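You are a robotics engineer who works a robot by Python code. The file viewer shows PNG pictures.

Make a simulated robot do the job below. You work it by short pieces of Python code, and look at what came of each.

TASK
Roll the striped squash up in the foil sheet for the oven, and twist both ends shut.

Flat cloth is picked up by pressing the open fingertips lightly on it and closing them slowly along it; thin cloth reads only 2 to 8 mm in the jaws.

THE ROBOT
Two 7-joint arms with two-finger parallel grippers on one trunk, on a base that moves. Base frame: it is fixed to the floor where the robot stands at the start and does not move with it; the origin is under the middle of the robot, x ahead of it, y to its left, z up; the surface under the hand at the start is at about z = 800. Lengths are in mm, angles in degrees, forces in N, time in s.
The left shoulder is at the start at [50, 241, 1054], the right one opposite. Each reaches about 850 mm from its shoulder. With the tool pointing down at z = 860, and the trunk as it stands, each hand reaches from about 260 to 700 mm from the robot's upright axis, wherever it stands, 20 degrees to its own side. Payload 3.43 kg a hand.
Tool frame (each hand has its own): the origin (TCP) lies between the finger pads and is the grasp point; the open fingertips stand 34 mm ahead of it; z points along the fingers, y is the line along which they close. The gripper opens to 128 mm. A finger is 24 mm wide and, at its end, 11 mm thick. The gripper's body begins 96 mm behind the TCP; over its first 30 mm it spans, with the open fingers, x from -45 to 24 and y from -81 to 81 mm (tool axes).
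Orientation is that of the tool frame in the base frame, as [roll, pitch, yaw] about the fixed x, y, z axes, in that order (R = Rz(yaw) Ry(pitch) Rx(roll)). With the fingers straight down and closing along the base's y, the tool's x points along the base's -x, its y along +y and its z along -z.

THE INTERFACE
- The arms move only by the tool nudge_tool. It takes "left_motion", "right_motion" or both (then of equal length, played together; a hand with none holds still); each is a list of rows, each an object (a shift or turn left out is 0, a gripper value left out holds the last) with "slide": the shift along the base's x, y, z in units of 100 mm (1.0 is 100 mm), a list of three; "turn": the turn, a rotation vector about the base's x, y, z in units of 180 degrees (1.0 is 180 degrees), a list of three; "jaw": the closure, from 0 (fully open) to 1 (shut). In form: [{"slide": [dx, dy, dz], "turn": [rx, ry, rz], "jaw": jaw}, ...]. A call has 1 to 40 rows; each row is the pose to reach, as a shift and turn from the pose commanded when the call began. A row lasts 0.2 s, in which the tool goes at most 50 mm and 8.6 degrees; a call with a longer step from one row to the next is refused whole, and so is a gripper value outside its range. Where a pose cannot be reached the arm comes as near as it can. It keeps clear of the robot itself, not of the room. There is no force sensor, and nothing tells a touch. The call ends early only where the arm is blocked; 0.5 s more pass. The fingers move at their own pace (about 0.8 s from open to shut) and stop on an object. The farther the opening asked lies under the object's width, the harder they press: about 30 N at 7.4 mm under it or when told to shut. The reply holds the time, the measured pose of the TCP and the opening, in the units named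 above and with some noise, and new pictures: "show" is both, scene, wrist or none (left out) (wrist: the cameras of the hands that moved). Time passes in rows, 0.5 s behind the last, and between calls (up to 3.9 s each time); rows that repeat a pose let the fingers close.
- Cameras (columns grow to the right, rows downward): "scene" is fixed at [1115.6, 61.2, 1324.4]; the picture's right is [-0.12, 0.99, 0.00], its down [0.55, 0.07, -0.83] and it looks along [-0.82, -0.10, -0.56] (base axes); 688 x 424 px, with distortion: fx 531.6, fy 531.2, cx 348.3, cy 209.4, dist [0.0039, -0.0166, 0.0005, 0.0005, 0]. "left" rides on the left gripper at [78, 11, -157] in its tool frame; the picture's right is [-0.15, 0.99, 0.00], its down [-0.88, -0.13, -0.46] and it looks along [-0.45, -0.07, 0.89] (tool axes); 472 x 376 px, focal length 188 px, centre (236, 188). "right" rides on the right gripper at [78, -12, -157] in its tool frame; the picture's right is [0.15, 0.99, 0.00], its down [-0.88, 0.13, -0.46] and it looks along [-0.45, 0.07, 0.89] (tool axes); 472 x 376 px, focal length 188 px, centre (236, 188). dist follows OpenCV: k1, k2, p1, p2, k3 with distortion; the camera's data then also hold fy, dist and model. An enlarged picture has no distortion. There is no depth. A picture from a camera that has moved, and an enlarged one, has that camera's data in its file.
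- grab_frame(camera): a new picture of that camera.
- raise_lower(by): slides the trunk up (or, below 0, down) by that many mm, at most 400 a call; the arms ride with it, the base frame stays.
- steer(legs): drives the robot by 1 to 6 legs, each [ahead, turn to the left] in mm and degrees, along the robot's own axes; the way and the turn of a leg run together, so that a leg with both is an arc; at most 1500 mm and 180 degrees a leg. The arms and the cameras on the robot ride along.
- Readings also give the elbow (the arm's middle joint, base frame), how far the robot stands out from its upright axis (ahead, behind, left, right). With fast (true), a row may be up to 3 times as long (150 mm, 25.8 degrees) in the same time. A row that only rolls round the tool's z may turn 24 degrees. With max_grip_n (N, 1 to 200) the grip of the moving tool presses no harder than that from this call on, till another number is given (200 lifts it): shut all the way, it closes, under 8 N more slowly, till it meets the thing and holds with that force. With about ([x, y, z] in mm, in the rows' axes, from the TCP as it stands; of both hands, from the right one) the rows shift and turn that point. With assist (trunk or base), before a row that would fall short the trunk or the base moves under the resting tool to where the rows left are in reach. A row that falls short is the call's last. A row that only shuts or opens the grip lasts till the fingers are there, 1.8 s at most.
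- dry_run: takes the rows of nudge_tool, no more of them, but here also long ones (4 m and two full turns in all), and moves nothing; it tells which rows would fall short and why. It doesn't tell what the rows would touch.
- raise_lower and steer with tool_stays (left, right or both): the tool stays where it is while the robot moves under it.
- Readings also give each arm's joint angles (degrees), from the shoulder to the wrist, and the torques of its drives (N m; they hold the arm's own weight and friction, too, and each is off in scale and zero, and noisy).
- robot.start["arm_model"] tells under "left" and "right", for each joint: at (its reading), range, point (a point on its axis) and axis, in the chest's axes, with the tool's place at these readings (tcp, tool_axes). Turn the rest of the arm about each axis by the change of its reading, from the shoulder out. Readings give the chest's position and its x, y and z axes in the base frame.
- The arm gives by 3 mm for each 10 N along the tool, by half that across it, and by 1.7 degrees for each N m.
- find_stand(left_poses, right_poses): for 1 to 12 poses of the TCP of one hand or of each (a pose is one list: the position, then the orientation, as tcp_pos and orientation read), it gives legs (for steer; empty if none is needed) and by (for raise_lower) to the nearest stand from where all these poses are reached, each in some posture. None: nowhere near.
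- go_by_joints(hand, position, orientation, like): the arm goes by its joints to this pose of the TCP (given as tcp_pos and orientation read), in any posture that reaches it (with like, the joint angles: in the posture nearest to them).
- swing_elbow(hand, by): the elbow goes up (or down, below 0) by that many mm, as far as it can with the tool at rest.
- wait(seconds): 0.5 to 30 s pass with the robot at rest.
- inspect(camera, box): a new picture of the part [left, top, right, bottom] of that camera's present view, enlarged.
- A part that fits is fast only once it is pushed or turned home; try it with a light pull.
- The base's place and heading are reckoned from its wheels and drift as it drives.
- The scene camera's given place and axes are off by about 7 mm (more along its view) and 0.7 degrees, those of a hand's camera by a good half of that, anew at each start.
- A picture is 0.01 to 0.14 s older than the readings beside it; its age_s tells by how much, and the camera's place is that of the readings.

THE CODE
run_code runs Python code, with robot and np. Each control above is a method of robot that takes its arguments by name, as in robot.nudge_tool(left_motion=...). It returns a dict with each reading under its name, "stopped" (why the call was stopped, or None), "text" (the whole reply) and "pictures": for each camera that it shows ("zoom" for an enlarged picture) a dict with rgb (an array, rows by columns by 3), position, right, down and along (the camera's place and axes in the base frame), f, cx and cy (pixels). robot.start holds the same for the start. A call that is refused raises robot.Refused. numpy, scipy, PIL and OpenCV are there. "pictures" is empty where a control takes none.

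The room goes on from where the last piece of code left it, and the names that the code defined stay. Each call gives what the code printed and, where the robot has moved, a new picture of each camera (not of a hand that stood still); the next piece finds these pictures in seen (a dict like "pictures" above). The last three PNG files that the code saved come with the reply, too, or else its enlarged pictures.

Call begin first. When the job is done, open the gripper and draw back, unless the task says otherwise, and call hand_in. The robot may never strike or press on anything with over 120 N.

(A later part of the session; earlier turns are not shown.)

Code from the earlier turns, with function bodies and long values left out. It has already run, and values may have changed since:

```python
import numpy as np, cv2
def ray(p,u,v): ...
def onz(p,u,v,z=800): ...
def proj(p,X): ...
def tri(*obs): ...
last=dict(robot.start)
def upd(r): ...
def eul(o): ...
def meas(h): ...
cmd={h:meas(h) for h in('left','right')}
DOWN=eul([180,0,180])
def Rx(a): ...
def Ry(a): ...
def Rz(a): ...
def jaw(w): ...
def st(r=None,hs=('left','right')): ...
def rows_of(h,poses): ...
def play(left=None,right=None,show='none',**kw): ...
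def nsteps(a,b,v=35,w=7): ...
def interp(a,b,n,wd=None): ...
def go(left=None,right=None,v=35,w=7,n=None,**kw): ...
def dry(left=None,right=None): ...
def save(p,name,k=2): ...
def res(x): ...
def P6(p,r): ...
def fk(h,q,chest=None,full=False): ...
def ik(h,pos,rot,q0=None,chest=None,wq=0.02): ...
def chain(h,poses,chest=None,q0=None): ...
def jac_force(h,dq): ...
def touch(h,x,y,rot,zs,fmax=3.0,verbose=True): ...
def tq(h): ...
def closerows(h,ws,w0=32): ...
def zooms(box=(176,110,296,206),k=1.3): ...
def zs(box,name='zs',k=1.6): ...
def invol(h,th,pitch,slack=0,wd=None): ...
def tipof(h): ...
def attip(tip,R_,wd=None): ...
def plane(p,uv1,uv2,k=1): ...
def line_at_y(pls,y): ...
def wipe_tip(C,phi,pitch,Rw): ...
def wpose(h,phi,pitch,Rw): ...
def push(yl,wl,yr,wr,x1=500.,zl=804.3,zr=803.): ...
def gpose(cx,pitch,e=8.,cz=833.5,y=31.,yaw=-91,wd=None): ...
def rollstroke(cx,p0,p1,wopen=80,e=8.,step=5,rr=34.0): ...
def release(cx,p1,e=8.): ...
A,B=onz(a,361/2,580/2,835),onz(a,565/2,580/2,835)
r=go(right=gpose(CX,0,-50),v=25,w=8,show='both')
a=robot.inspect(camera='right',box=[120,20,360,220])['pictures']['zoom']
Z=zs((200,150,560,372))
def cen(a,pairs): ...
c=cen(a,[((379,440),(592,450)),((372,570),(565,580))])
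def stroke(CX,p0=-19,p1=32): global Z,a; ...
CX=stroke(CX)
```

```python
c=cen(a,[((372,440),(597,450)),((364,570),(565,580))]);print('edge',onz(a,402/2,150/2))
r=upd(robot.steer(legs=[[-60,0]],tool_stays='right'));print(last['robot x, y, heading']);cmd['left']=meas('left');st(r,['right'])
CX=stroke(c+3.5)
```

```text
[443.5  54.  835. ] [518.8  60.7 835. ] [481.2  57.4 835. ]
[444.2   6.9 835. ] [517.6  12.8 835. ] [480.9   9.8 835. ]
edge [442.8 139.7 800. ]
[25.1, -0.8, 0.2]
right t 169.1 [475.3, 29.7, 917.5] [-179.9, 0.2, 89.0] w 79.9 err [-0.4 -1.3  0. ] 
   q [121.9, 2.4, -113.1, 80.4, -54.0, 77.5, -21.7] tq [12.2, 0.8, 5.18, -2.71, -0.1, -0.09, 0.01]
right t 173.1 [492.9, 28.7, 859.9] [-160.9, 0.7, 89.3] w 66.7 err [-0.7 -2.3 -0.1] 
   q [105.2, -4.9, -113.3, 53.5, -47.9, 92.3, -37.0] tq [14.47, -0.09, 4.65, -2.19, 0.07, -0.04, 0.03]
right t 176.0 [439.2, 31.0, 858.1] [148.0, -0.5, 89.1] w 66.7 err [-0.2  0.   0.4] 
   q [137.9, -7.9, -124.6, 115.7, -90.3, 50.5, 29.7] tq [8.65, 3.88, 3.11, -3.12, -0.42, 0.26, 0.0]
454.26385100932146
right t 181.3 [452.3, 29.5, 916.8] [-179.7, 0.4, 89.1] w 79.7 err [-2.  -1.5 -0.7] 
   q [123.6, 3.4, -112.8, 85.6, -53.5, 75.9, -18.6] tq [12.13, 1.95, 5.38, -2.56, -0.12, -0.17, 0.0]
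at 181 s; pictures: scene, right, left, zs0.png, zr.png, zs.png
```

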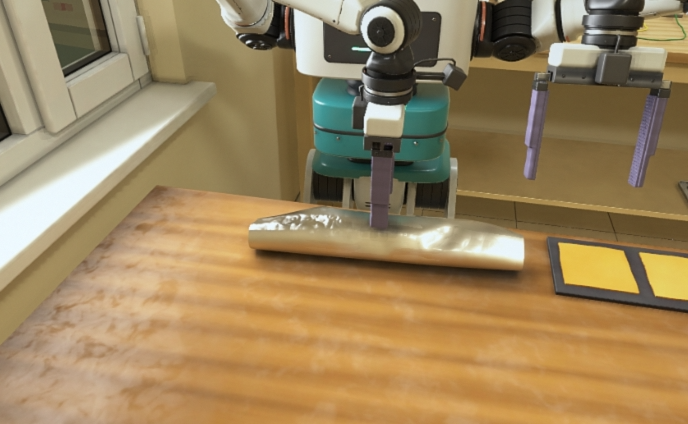

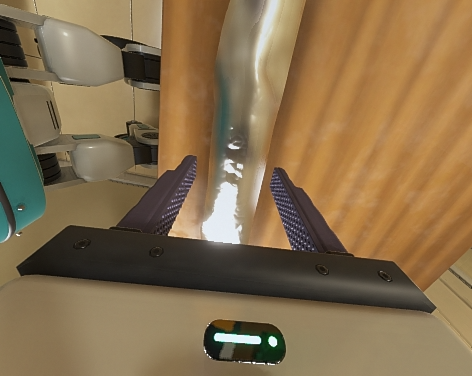

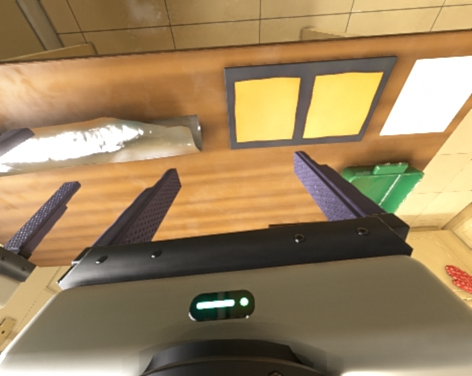

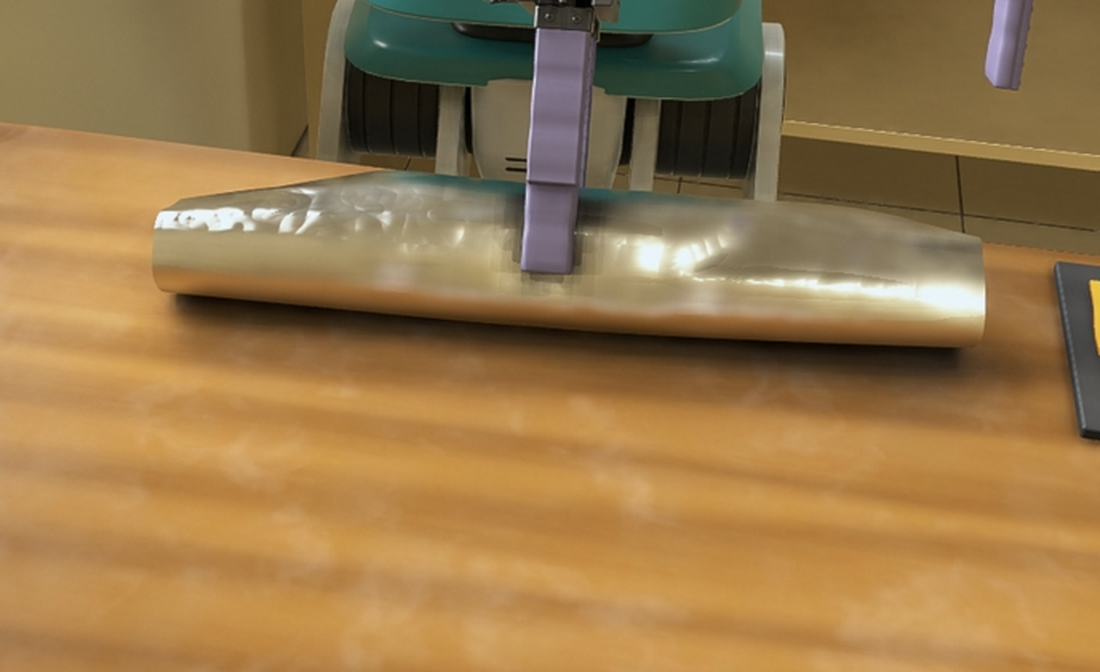

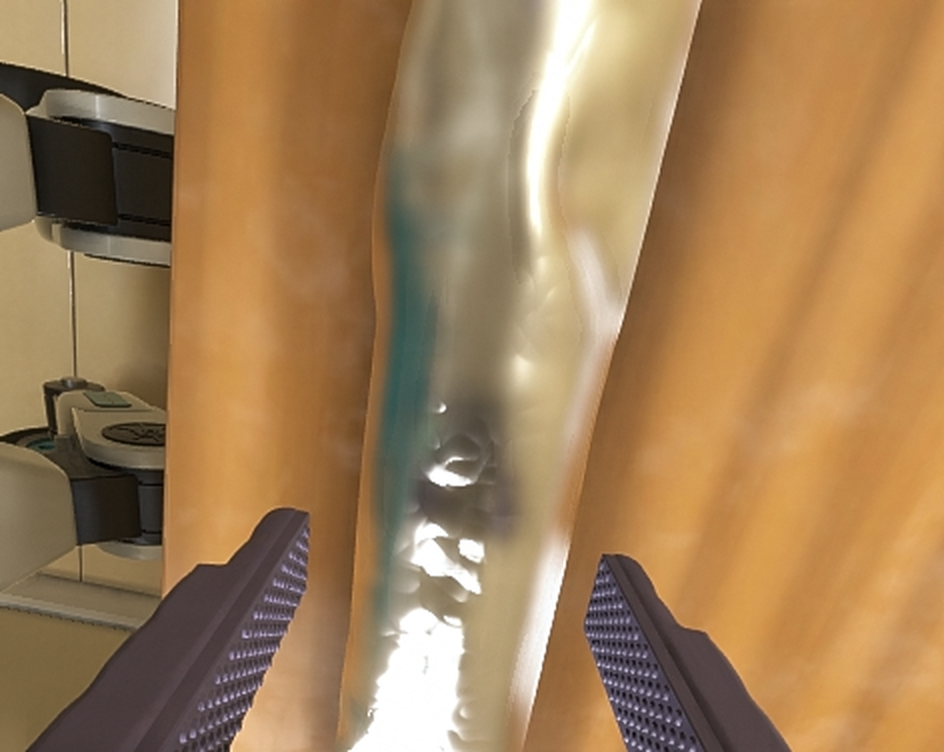

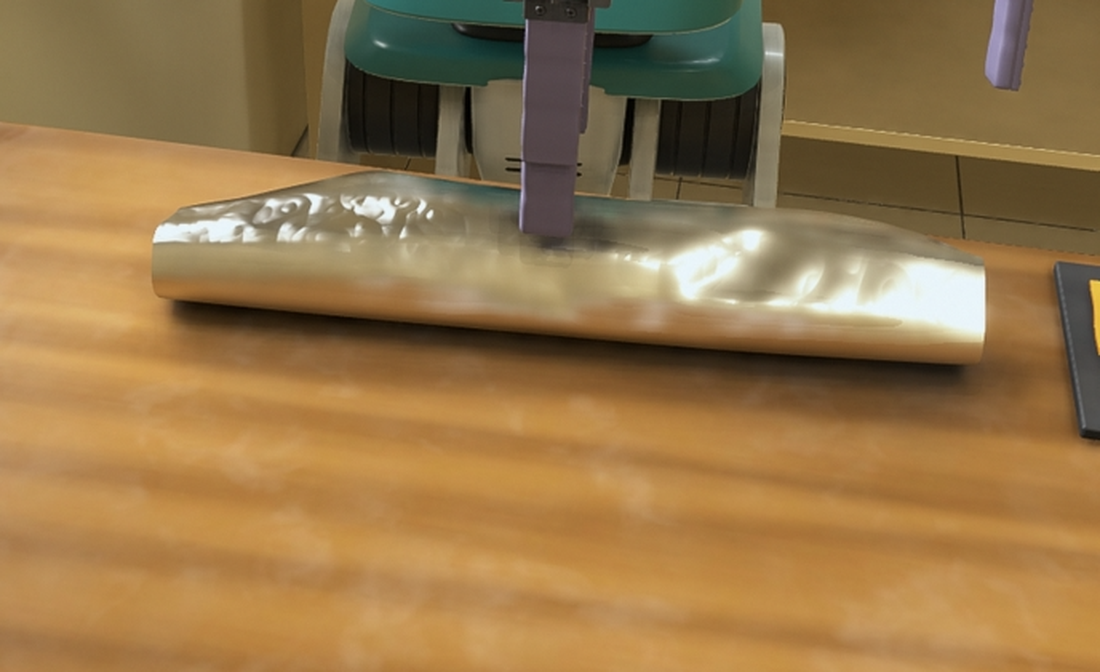

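```python
c=cen(a,[((365,430),(596,445)),((354,570),(565,580))])
CX=stroke(c+3.5)
b=robot.inspect(camera='left',box=[0,80,240,230])['pictures']['zoom'];save(b,'zl',2)
```

```text
[418.2  57.  835. ] [495.   62.4 835. ] [456.6  59.7 835. ]
[417.9   6.5 835. ] [494.6  13.  835. ] [456.3   9.8 835. ]
right t 185.3 [468.2, 31.2, 860.1] [-161.0, 0.5, 89.2] w 67.0 err [-0.9  0.2  0.1] 
   q [108.8, -2.2, -114.8, 63.4, -45.2, 87.8, -33.1] tq [13.78, 0.57, 5.1, -2.15, 0.16, 0.08, 0.01]
right t 188.0 [414.0, 30.5, 859.2] [148.0, -0.3, 89.2] w 66.8 err [-0.8 -0.5  1.5] 
   q [141.6, -9.7, -123.4, 119.1, -88.7, 49.2, 33.2] tq [6.82, 3.36, 2.48, -2.03, -0.04, 0.12, -0.02]
429.6827318115206
right t 193.0 [428.5, 29.8, 916.9] [-179.6, 0.1, 88.9] w 80.5 err [-1.2 -1.2 -0.6] 
   q [125.7, 4.3, -112.4, 91.2, -52.8, 73.8, -14.9] tq [11.22, 1.03, 5.26, -2.97, -0.16, -0.1, 0.08]
at 193 s; pictures: scene, right, zr.png, zs.png, zl.png
```

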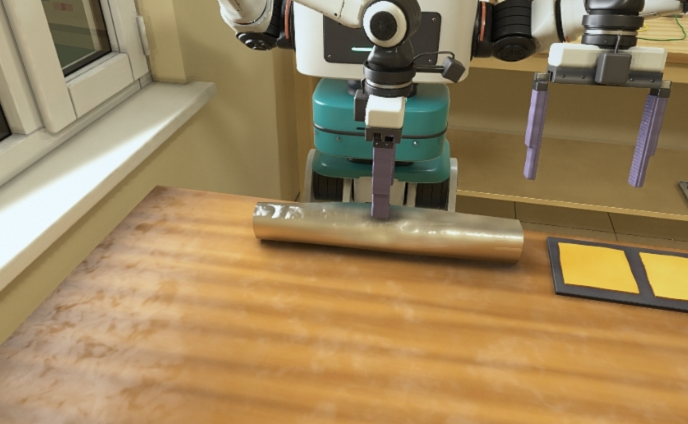

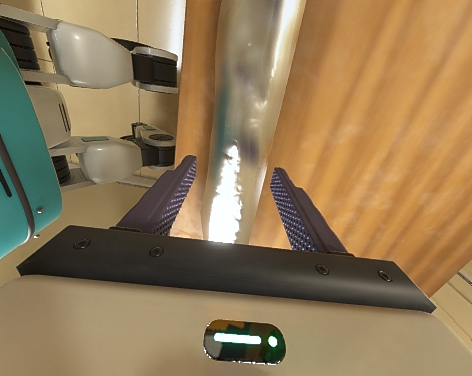

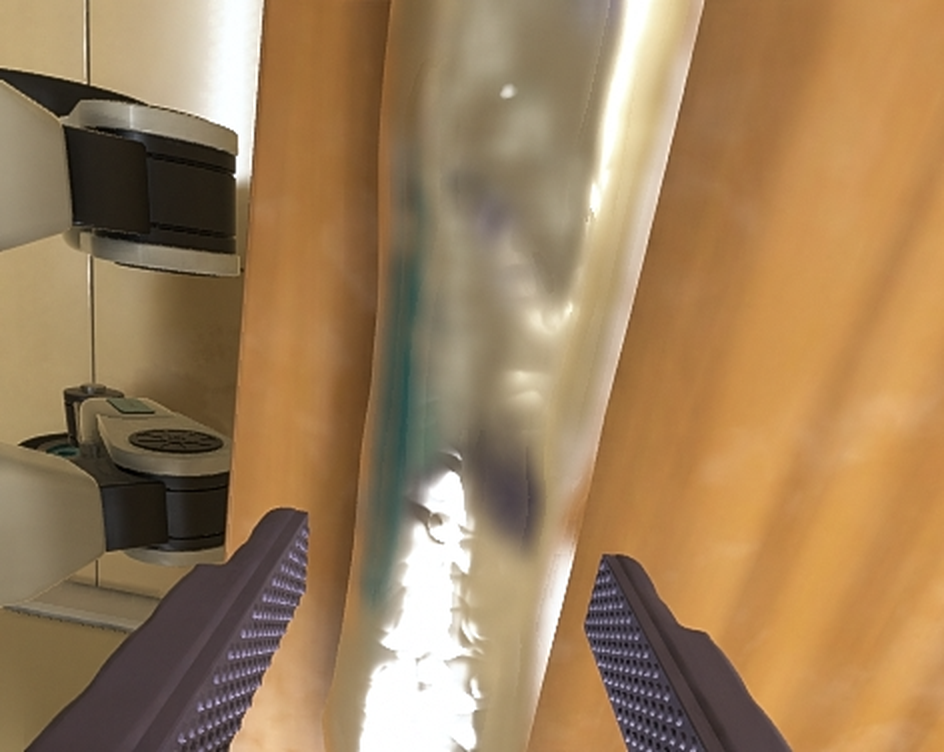

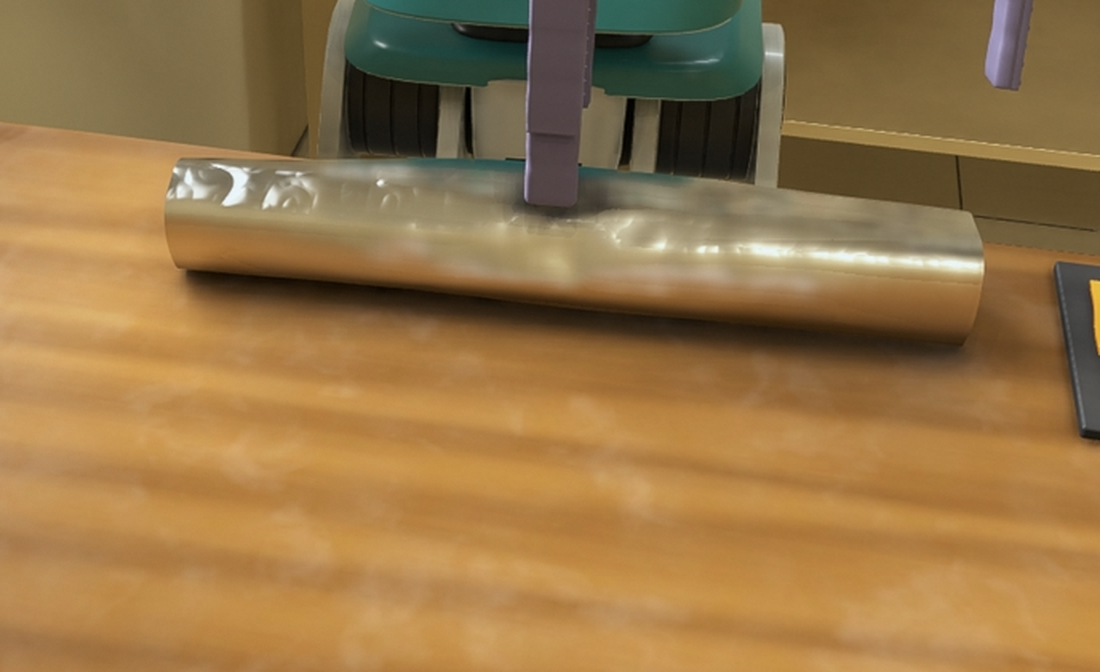

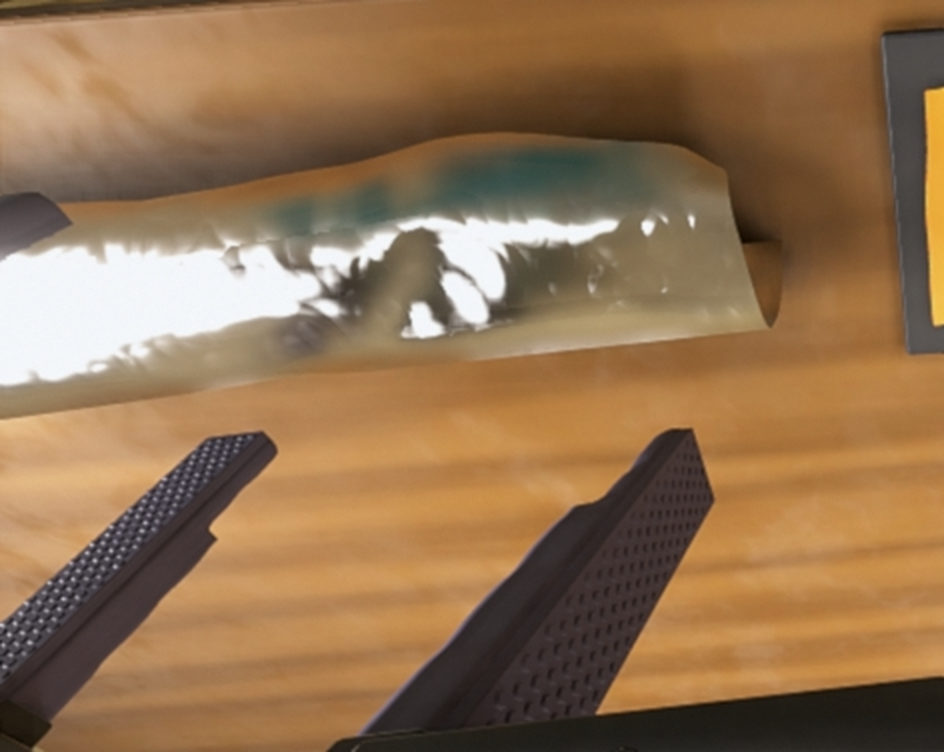

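```python
c=cen(a,[((365,430),(596,445)),((352,570),(567,580))])
CX=c+4.5
r,CX=rollstroke(CX,-19,22,e=8,wopen=84);print(CX)
r=go(right=gpose(CX+10,20,8,cz=846),v=8)
r=go(right=gpose(500,18,8,cz=846),v=20)
r=go(right=gpose(500,18,8,cz=834),v=5)
CX=500.
r=release(CX,18)
r=go(right=gpose(CX,0,-50),v=25,w=8,show='both');a=robot.inspect(camera='right',box=[120,20,360,220])['pictures']['zoom'];save(a,'zr',2)
Z=zs((200,150,560,372));st(r,['right'])
```

```text
[394.5  58.5 835. ] [471.2  63.7 835. ] [432.9  61.1 835. ]
[393.4   8.1 835. ] [471.5  14.6 835. ] [432.4  11.3 835. ]
right t 197.4 [444.5, 30.1, 859.1] [-160.9, 0.4, 89.1] w 66.9 err [-1.1 -0.9  1. ] 
   q [110.5, -0.2, -114.8, 70.8, -44.7, 84.4, -29.4] tq [13.57, 0.22, 5.38, -2.09, 0.15, -0.07, 0.02]
right t 199.8 [403.6, 29.7, 858.5] [158.0, -0.3, 88.8] w 66.9 err [ 0.5 -1.3  0.4] 
   q [137.7, -4.9, -121.7, 115.3, -76.7, 50.2, 19.1] tq [8.44, 3.35, 3.59, -3.0, -0.36, 0.14, 0.01]
412.80411823456825
right t 208.2 [498.7, 29.3, 918.7] [-179.9, -0.1, 88.9] w 80.1 err [-1.3 -1.7  1.2] 
   q [121.3, 0.5, -115.4, 74.0, -52.1, 78.2, -26.7] tq [12.8, 1.43, 4.61, -2.76, -0.15, -0.1, 0.02]
at 208 s; pictures: scene, right, zr.png, zs.png
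```

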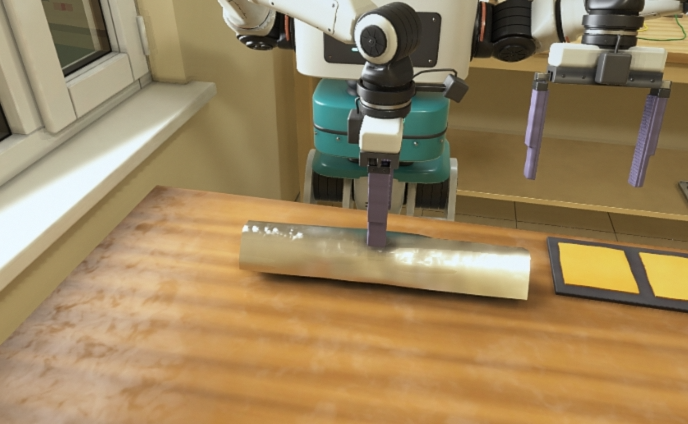

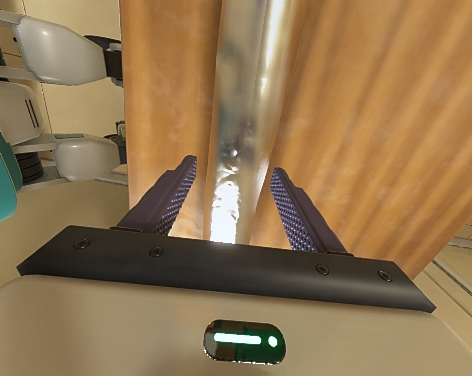

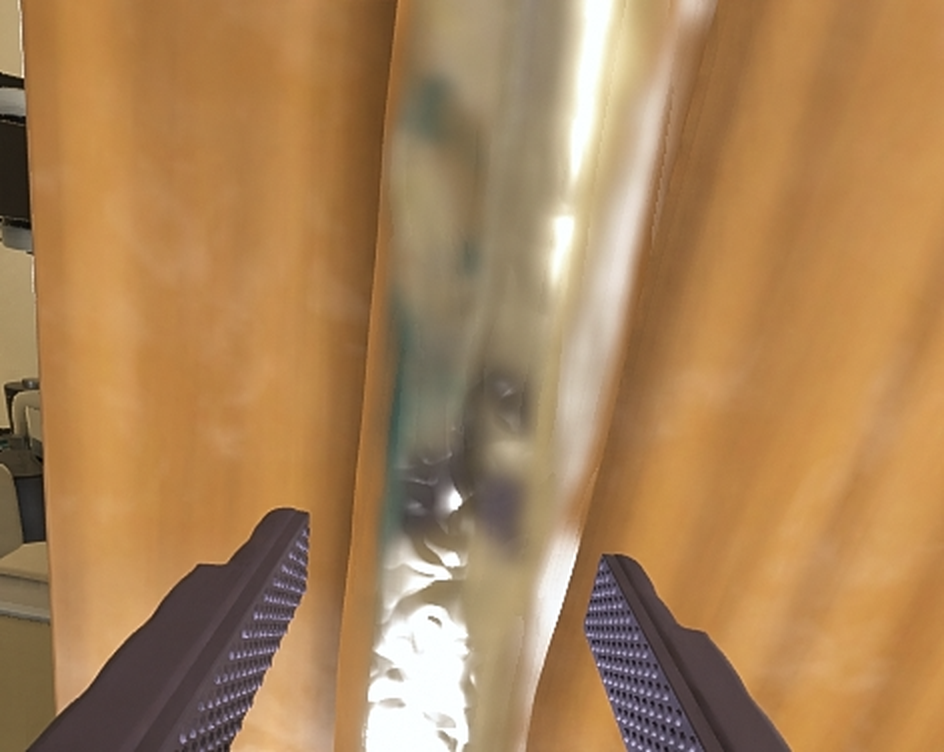

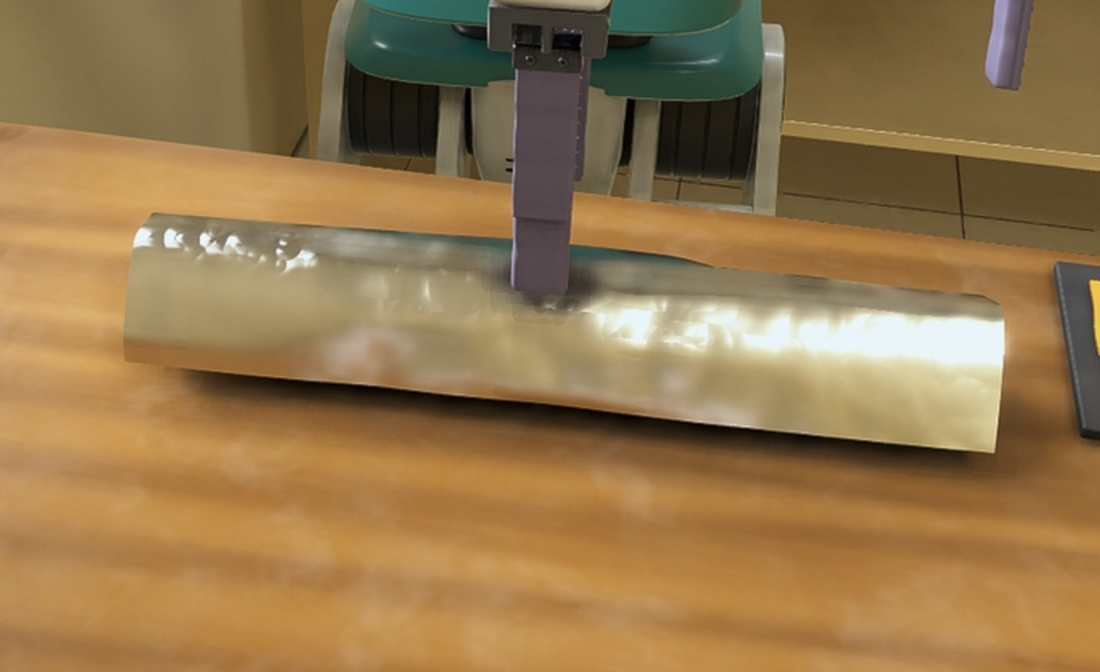

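```python
TW0=Rx(-90)*Rz(90)*DOWN;print(TW0.as_matrix())
print(cmd['left'][0],last['chest position'])
q=chain('left',[([450,300,960],Rx(-40)*Rz(45)*DOWN),([500,330,890],Rx(-78)*Rz(90)*DOWN),([500,220,950],TW0),([500,130,950],TW0)])
dry(left=[([450,300,960],Rx(-40)*Rz(45)*DOWN),([500,320,890],Rx(-78)*Rz(90)*DOWN)])
```

```text
[[-0. -1. -0.]
 [-0.  0. -1.]
 [ 1. -0. -0.]]
[448.3 301.  987.2] [28.2, -0.5, 1049.5]
left [450 300 960] q [ 128.6   74.3 -120.1   96.2  -41.8   82.3 -115.6] err 0.0 elbow [ 163.2  534.3 1104.5]
left [500 330 890] q [  93.9   65.2 -119.9   63.     1.1   90.4 -113.1] err 0.0 elbow [ 224.1  514.9 1049.5]
left [500 220 950] q [  95.3   65.3 -116.    82.8   10.9   75.  -111.5] err 0.0 elbow [ 224.2  514.8 1054.3]
left [500 130 950] q [  94.4   59.5 -114.3   92.4   13.9   60.1 -113.8] err 0.0 elbow [ 251.2  498.6 1054.7]
every row is in reach
at 208 s; pictures: scene
```

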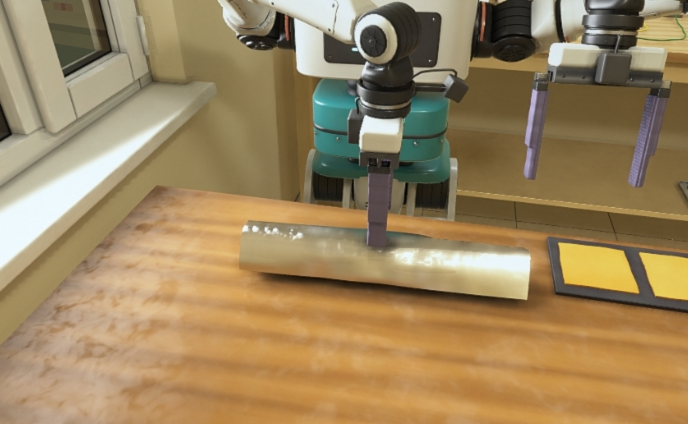

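```python
r=go(left=([450,300,970],Rx(-40)*Rz(45)*DOWN),v=30,w=8);print(last['left_elbow'])
r=go(left=([500,320,895],Rx(-82)*Rz(90)*DOWN),v=30,w=8,show='both');st(r,['left']);print(last['left_elbow'])
b=robot.inspect(camera='left',box=[176,110,316,220])['pictures']['zoom'];save(b,'zl',2)
```

```text
[162.7, 532.4, 1108.5]
left t 212.6 [501.6, 319.6, 896.3] [-179.5, -81.8, -90.5] w 128.0 err [ 1.6 -0.4  1.3] 
   q [93.7, 63.9, -122.3, 63.3, 6.2, 90.7, -115.3] tq [12.82, -0.71, 5.67, -0.64, 0.95, 0.33, -0.03]
[227.6, 512.0, 1052.2]
at 213 s; pictures: scene, left, zl.png
```

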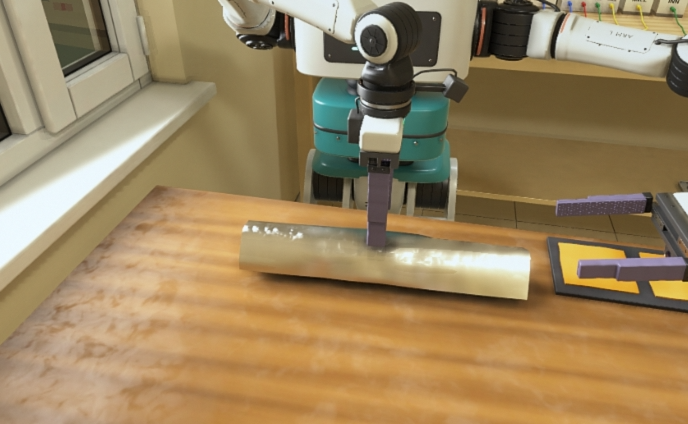

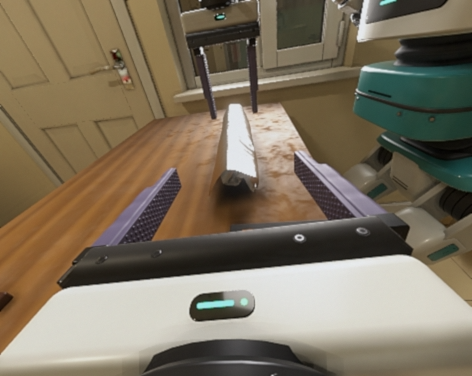

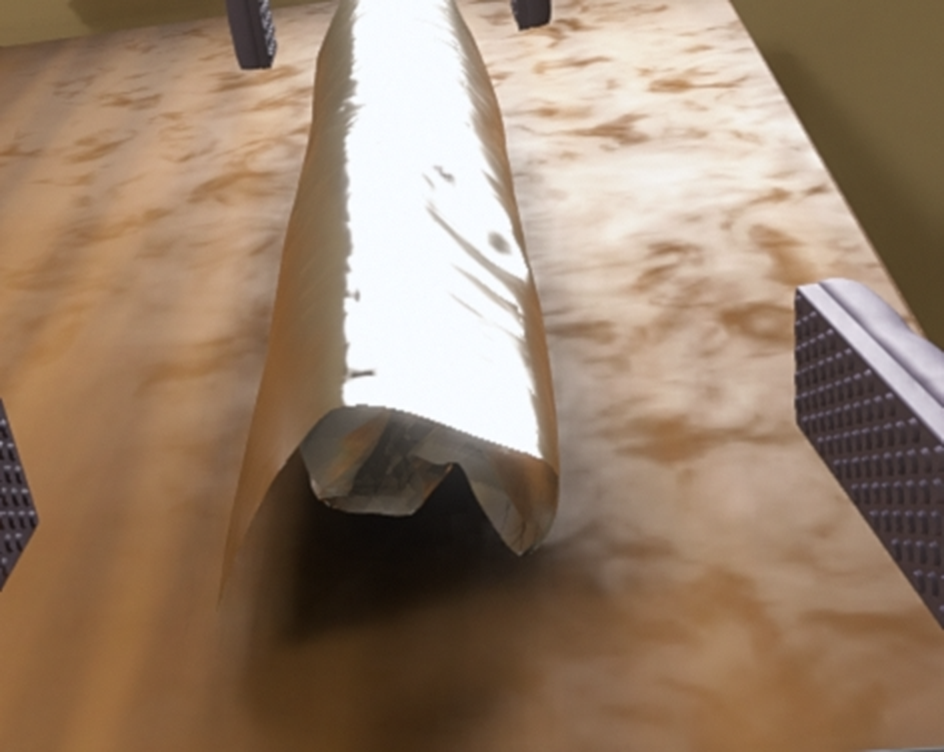

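```python
print(onz(a,357/2,440/2,835),onz(a,345/2,580/2,835),onz(a,603/2,440/2,820))
print('ends',onz(Z,133/1.6,240/1.6,850),onz(Z,1004/1.6,325/1.6,850))
CX=499.
r=go(right=gpose(CX+4,-18,-45,wd=100),v=25,w=8)
r=go(right=gpose(CX+4,-18,9,wd=100),v=13)
r=play(right=[gpose(CX+4-k,-18,9,wd=w_) for k,w_ in[(1,92),(2,84),(3,77),(4,70),(4,0),(4,0),(4,0)]],max_grip_n=24);st(r,['right'])
r=go(right=gpose(CX,-14,9,cz=860),v=10)
r=go(right=gpose(490,0,9,cz=950,y=-20,yaw=-90),v=20,w=4,show='both');st(r,['right']);print(last['right_elbow'])
Z=zs((150,70,550,290))
```

```text
[463.9  54.4 835. ] [462.9   3.  835. ] [549.2  62.4 820. ]
ends [ 489.1 -178.4  850. ] [504.5 243.2 850. ]
right t 218.3 [505.6, 30.4, 856.0] [-161.8, 0.7, 89.1] w 66.7 err [-1.1 -0.6 -1.3] 
   q [104.9, -6.6, -115.3, 49.7, -47.1, 92.2, -39.5] tq [15.72, 0.56, 5.14, -2.1, 0.38, 0.24, 0.04]
right t 222.1 [489.3, -21.9, 973.7] [-179.5, 0.3, 89.9] w 66.7 err [-0.7 -1.9 -1.3] 
   q [128.0, 9.2, -114.1, 79.6, -49.6, 83.5, -30.1] tq [13.41, 0.74, 5.81, -3.7, 0.02, -0.16, -0.02]
[328.5, -268.6, 1237.4]
at 223 s; pictures: scene, right, zs.png
```

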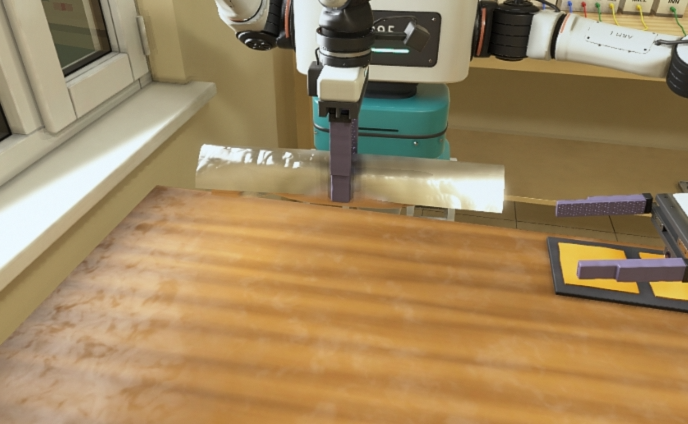

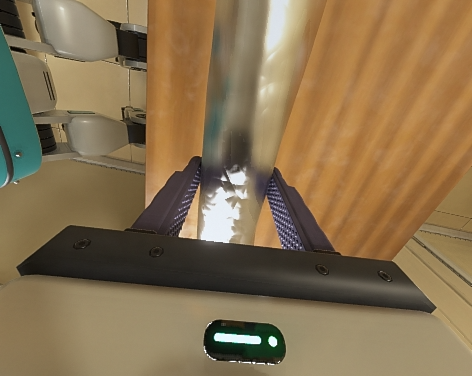

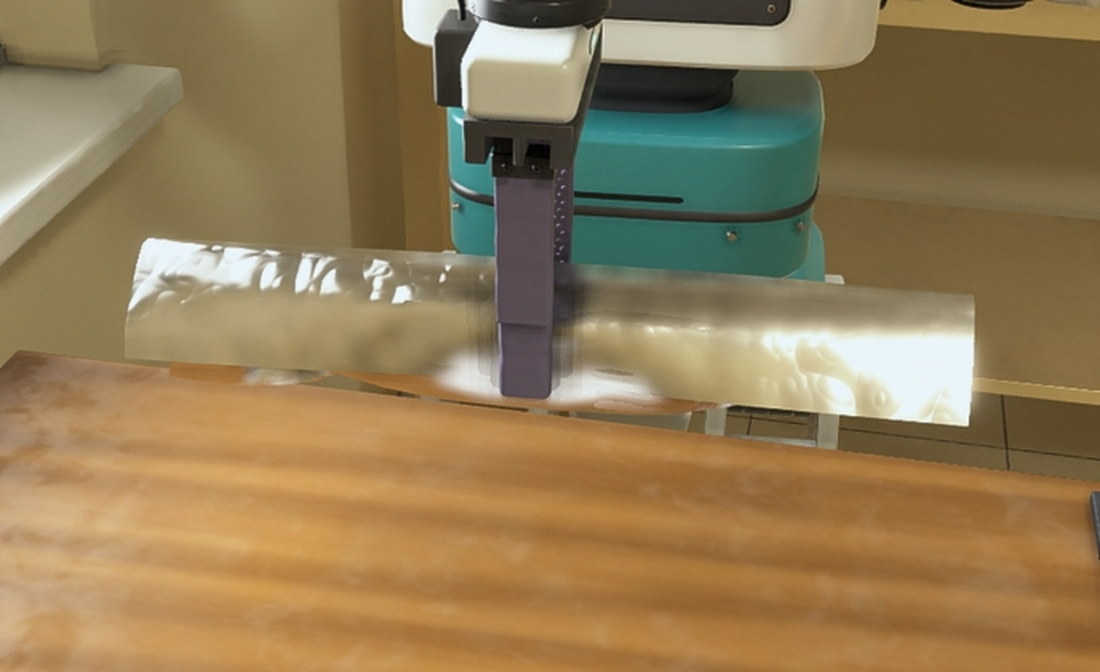

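```python
r=go(left=([500,230,880],TW0),v=20,show='both');st(r,['left']);print(last['left_elbow'])
pl_=r['pictures']['left'];print(pl_['position'],proj(pl_,[[490,183,949],[490,65,949]]))
u,v=proj(pl_,[490,183,949])[0]
b=robot.inspect(camera='left',box=[int(u-70),int(v-55),int(u+70),int(v+55)])['pictures']['zoom'];save(b,'zl',2)
```

```text
left t 229.8 [499.3, 229.2, 881.8] [130.9, -89.8, -41.1] w 128.0 err [-0.7 -0.8  1.8] 
   q [86.9, 60.5, -118.9, 75.0, 13.7, 79.2, -121.3] tq [13.14, 0.78, 6.06, -0.09, 0.95, 0.41, 0.01]
[244.4, 503.9, 1035.7]
[490.1 386.4 959.5] [[236.7 102.9]
 [236.1  98.6]]
at 231 s; pictures: scene, left, zl.png
```

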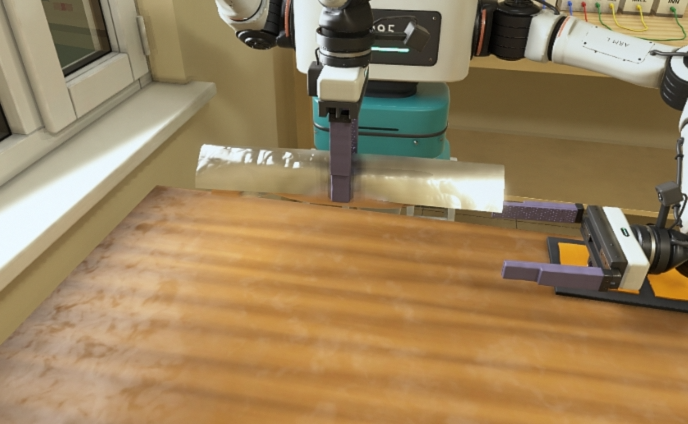

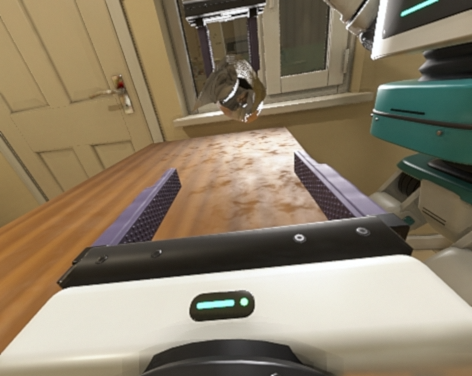

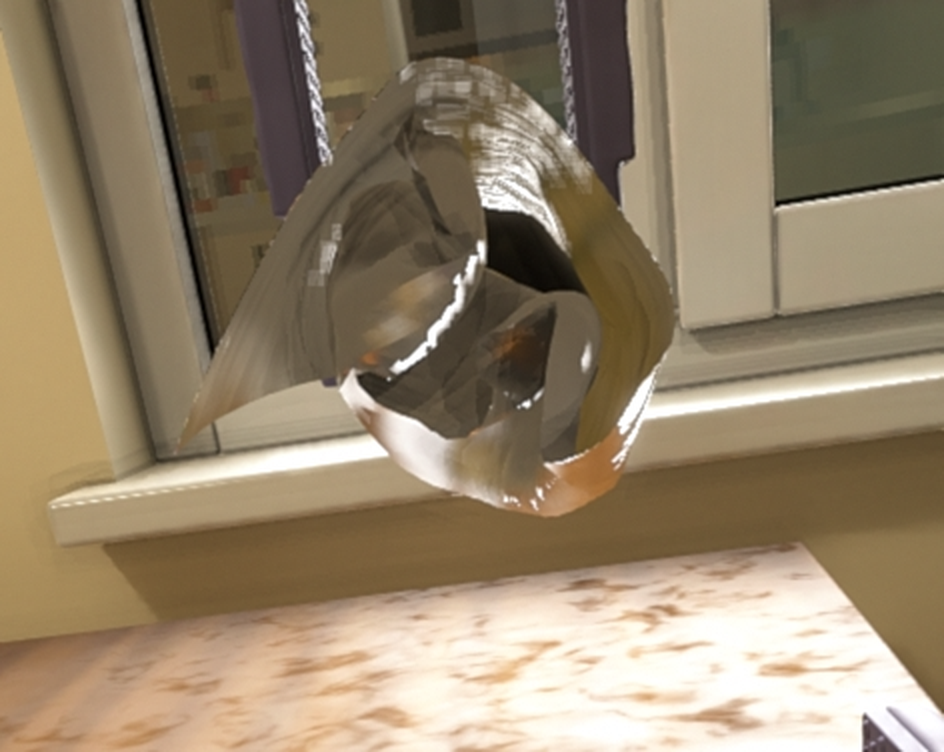

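```python
def ony(p,u,v,y):
    o,d=ray(p,u,v);return o+d*(y-o[1])/d[1]
for n_,uv in[('top',(445,60)),('near',(675,320)),('bottom',(545,515)),('flap',(180,450)),('inner',(340,380))]:print(n_,ony(b,uv[0]/2,uv[1]/2,183))
print('holder fingers',ony(b,325/2,150/2,-9),ony(b,570/2,130/2,-9))
AX=np.array([490.,-21.,950.])  # squash centre
def tw(s,rho,wd=None,d=(0,0)):   # s = fingertip distance from squash centre
    return (AX+np.array([d[0],s+34,d[1]]),Ry(rho)*TW0,wd)
r=go(left=([495,265,890],TW0),v=20)
r=go(left=tw(245,20,128),v=20,w=6)
dry(left=[tw(130,20),tw(130,-50)])
r=go(left=tw(135,20,128),v=20,show='both');st(r,['left']);print(last['left_elbow'])
Z=zs((300,90,620,290))
```

```text
top [488.8 183.  988. ]
near [460.8 183.  952.9]
bottom [482.4 183.  929. ]
flap [535.4 183.  946.1]
inner [509.9 183.  952.1]
holder fingers [ 521.9   -9.  1000. ] [457.4  -9.  995.3]
every row is in reach
left t 240.4 [489.1, 147.3, 950.8] [89.8, -70.0, 0.0] w 128.0 err [-0.9 -0.7  0.8] 
   q [95.3, 62.0, -116.0, 93.2, 13.4, 62.3, -94.4] tq [11.79, -1.35, 6.75, 0.18, 1.03, 0.27, -0.14]
[237.6, 506.2, 1060.4]
at 242 s; pictures: scene, left, zs.png
```

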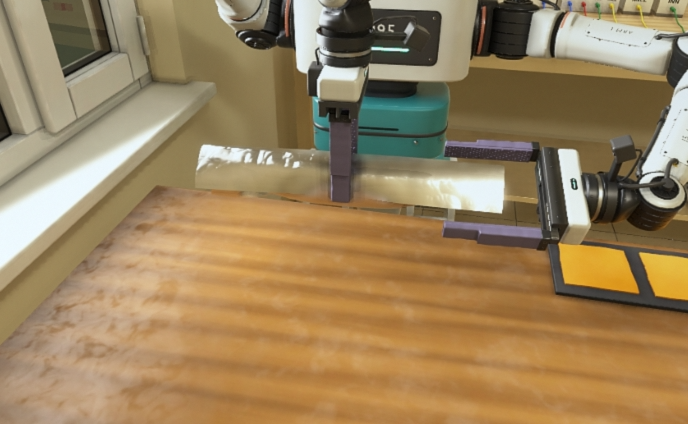

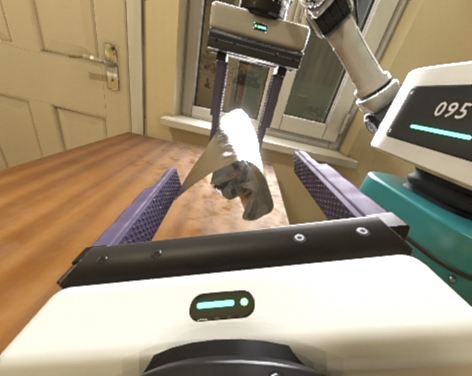

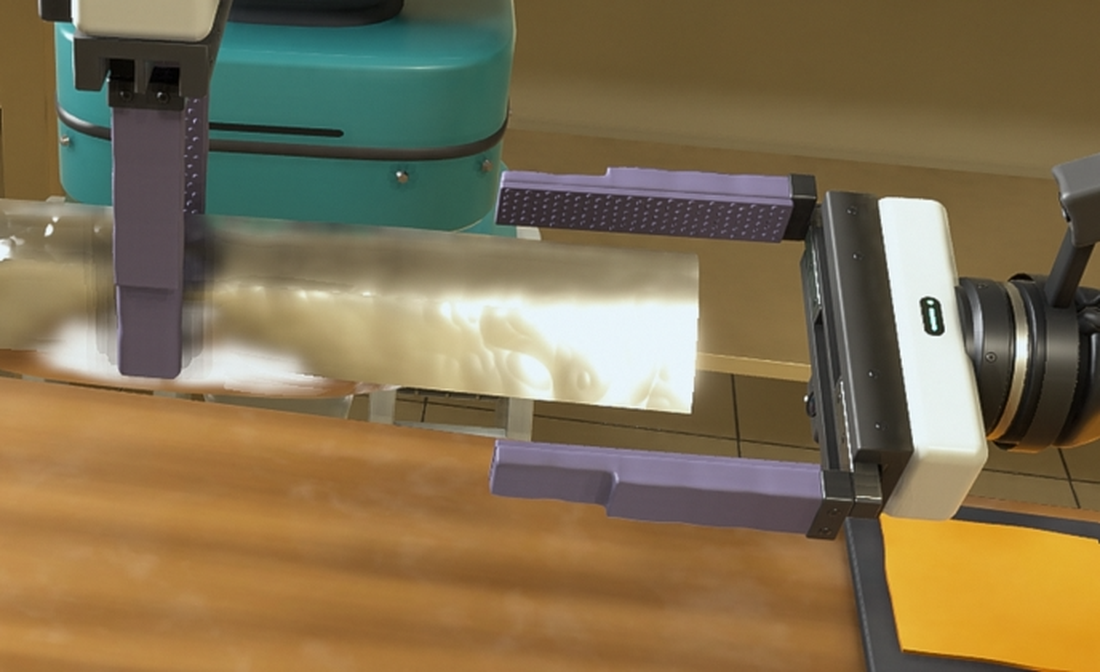

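```python
r=go(left=tw(128,-3,128,(0,3)),v=20,w=8)
r=play(left=[tw(128,-3,w_,(0,3)) for w_ in(112,98,86,74,64,54,45,37,30,24,24)],max_grip_n=20,show='both');st(r)
Z=zs((300,90,620,290));b=robot.inspect(camera='left',box=[156,100,316,240])['pictures']['zoom'];save(b,'zl',2)
a=robot.inspect(camera='right',box=[136,0,376,200])['pictures']['zoom'];save(a,'zr',1.5)
```

```text
left t 252.6 [491.1, 140.3, 954.4] [-89.5, -87.0, 179.4] w 23.3 err [ 1.1 -0.7  1.4] 
   q [91.2, 62.3, -110.0, 93.8, 10.5, 60.6, -114.9] tq [12.58, 0.02, 6.72, 0.22, 1.0, 0.32, -0.07]
right t 252.6 [489.8, -20.7, 975.2] [-179.9, 0.1, 89.9] w 66.7 err [-0.2 -0.7  0.2] 
   q [127.9, 9.4, -114.5, 80.7, -50.2, 82.4, -29.5] tq [13.55, 1.52, 5.87, -3.75, -0.06, -0.01, 0.01]
at 256 s; pictures: scene, left, zs.png, zl.png, zr.png
```

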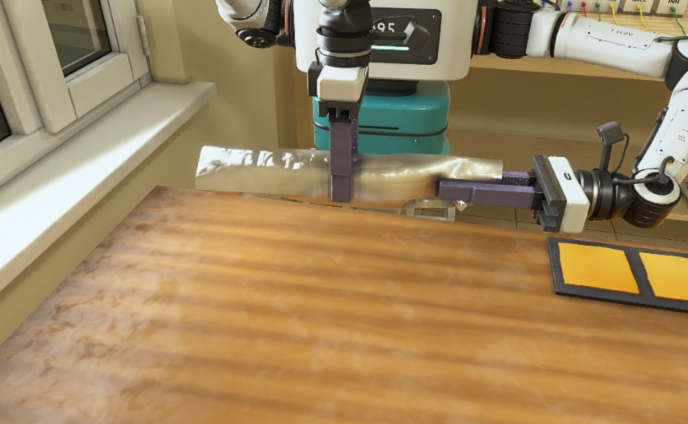

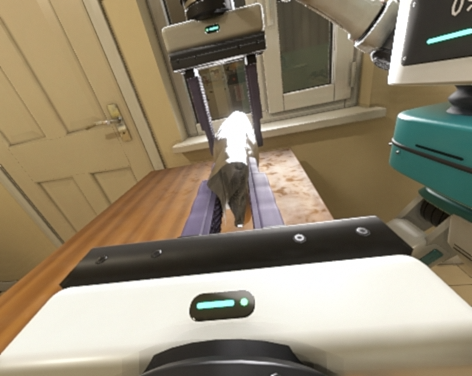

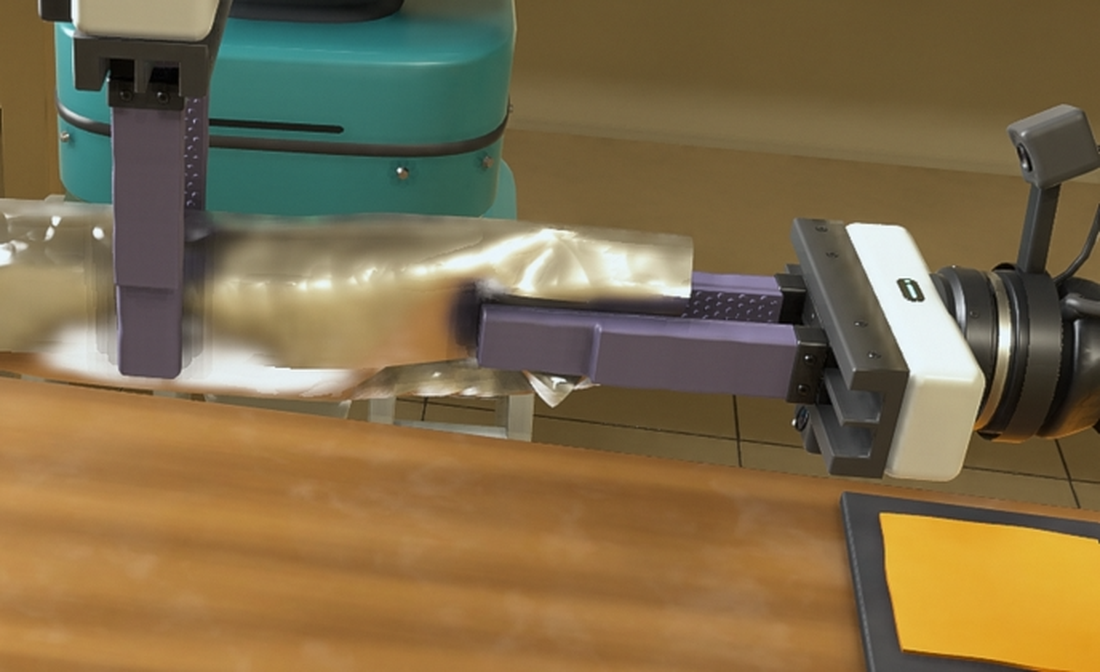

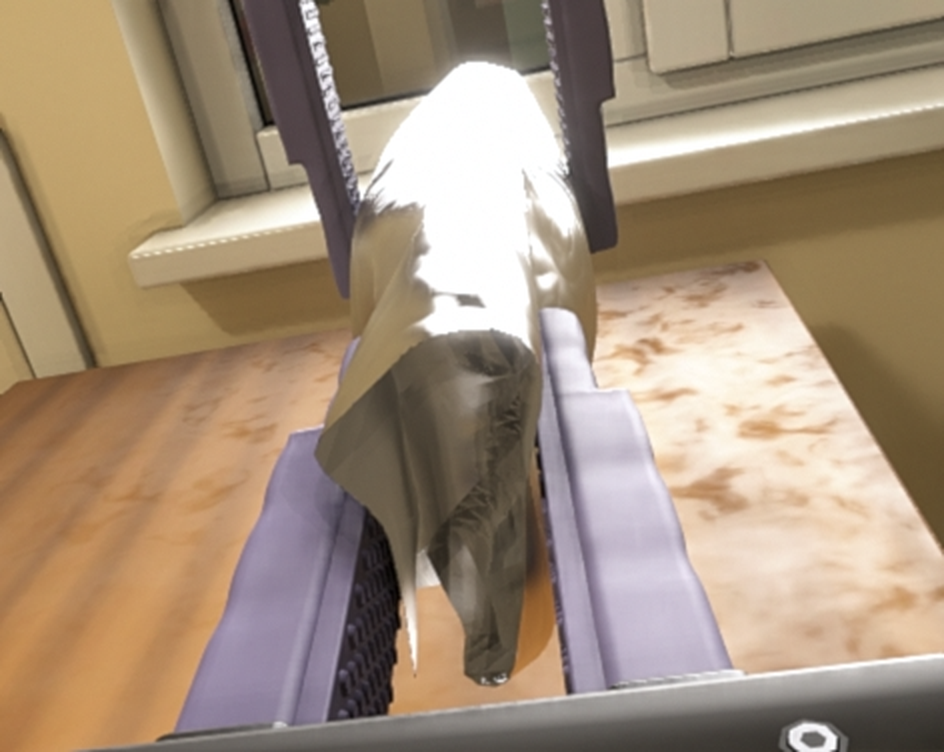

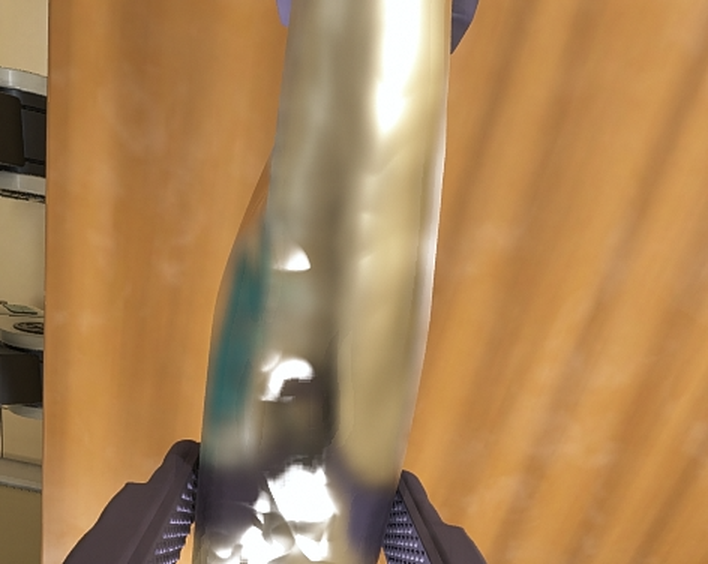

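```python
r=play(left=[tw(128,-3,w_,(0,3)) for w_ in(60,100,128)])
r=play(left=[tw(126,p_,128,(0,1)) for p_ in(15,33,51,69,87,87)],show='wrist');save(r['pictures']['left'],'left',1)
r=play(left=[tw(126,87,w_,(0,1)) for w_ in(112,98,86,74,64,54,45,37,30,24,24)],show='both');st(r)
Z=zs((300,90,620,290));b=robot.inspect(camera='left',box=[156,100,316,240])['pictures']['zoom'];save(b,'zl',2)
```

```text
Traceback (most recent call last):
  File "code56", line 3, in <module>
    r=play(left=[tw(126,p_,128,(0,1)) for p_ in(15,33,51,69,87,87)],show='wrist');save(r['pictures']['left'],'left',1)
  File "code3", line 33, in play
    r=upd(robot.nudge_tool(show=show if i+40>=n else 'none',**a,**kw))
          ~~~~~~~~~~~~~~~~^^^^^^^^^^^^^^^^^^^^^^^^^^^^^^^^^^^^^^^^^^^
Refused: row 1 steps farther than a row can; nothing moved
at 262 s; pictures: scene, left
```

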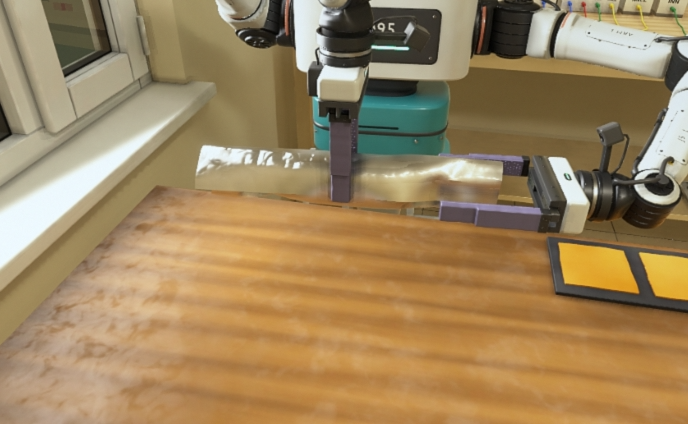

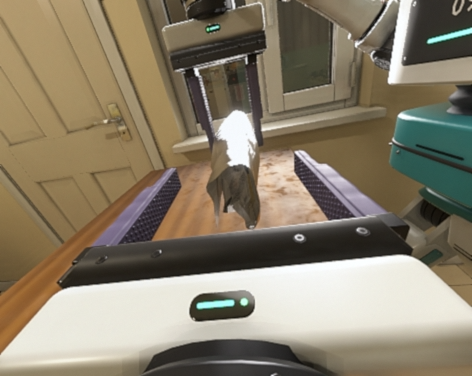

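```python
r=go(left=tw(126,85,128,(0,1)),w=8.4,show='wrist');save(r['pictures']['left'],'left',1)
r=play(left=[tw(126,85,w_,(0,1)) for w_ in(112,98,86,74,64,54,45,37,30,24,24)],show='both');st(r)
Z=zs((300,90,620,290));b=robot.inspect(camera='left',box=[156,100,316,240])['pictures']['zoom'];save(b,'zl',2)
```

```text
left t 271.8 [490.5, 137.6, 950.7] [89.9, -4.9, -0.2] w 23.9 err [ 0.5 -1.4 -0.3] 
   q [101.1, 59.4, -124.3, 93.7, 18.9, 61.9, -33.4] tq [12.96, -1.38, 6.59, 0.04, 0.91, 0.44, -0.07]
right t 271.8 [489.7, -20.6, 975.1] [-179.9, 0.1, 89.9] w 66.7 err [-0.3 -0.6  0.1] 
   q [127.8, 9.4, -114.2, 80.6, -50.3, 82.6, -29.4] tq [13.56, 1.41, 6.07, -3.74, -0.05, -0.09, 0.03]
at 274 s; pictures: scene, left, left.png, zs.png, zl.png
```

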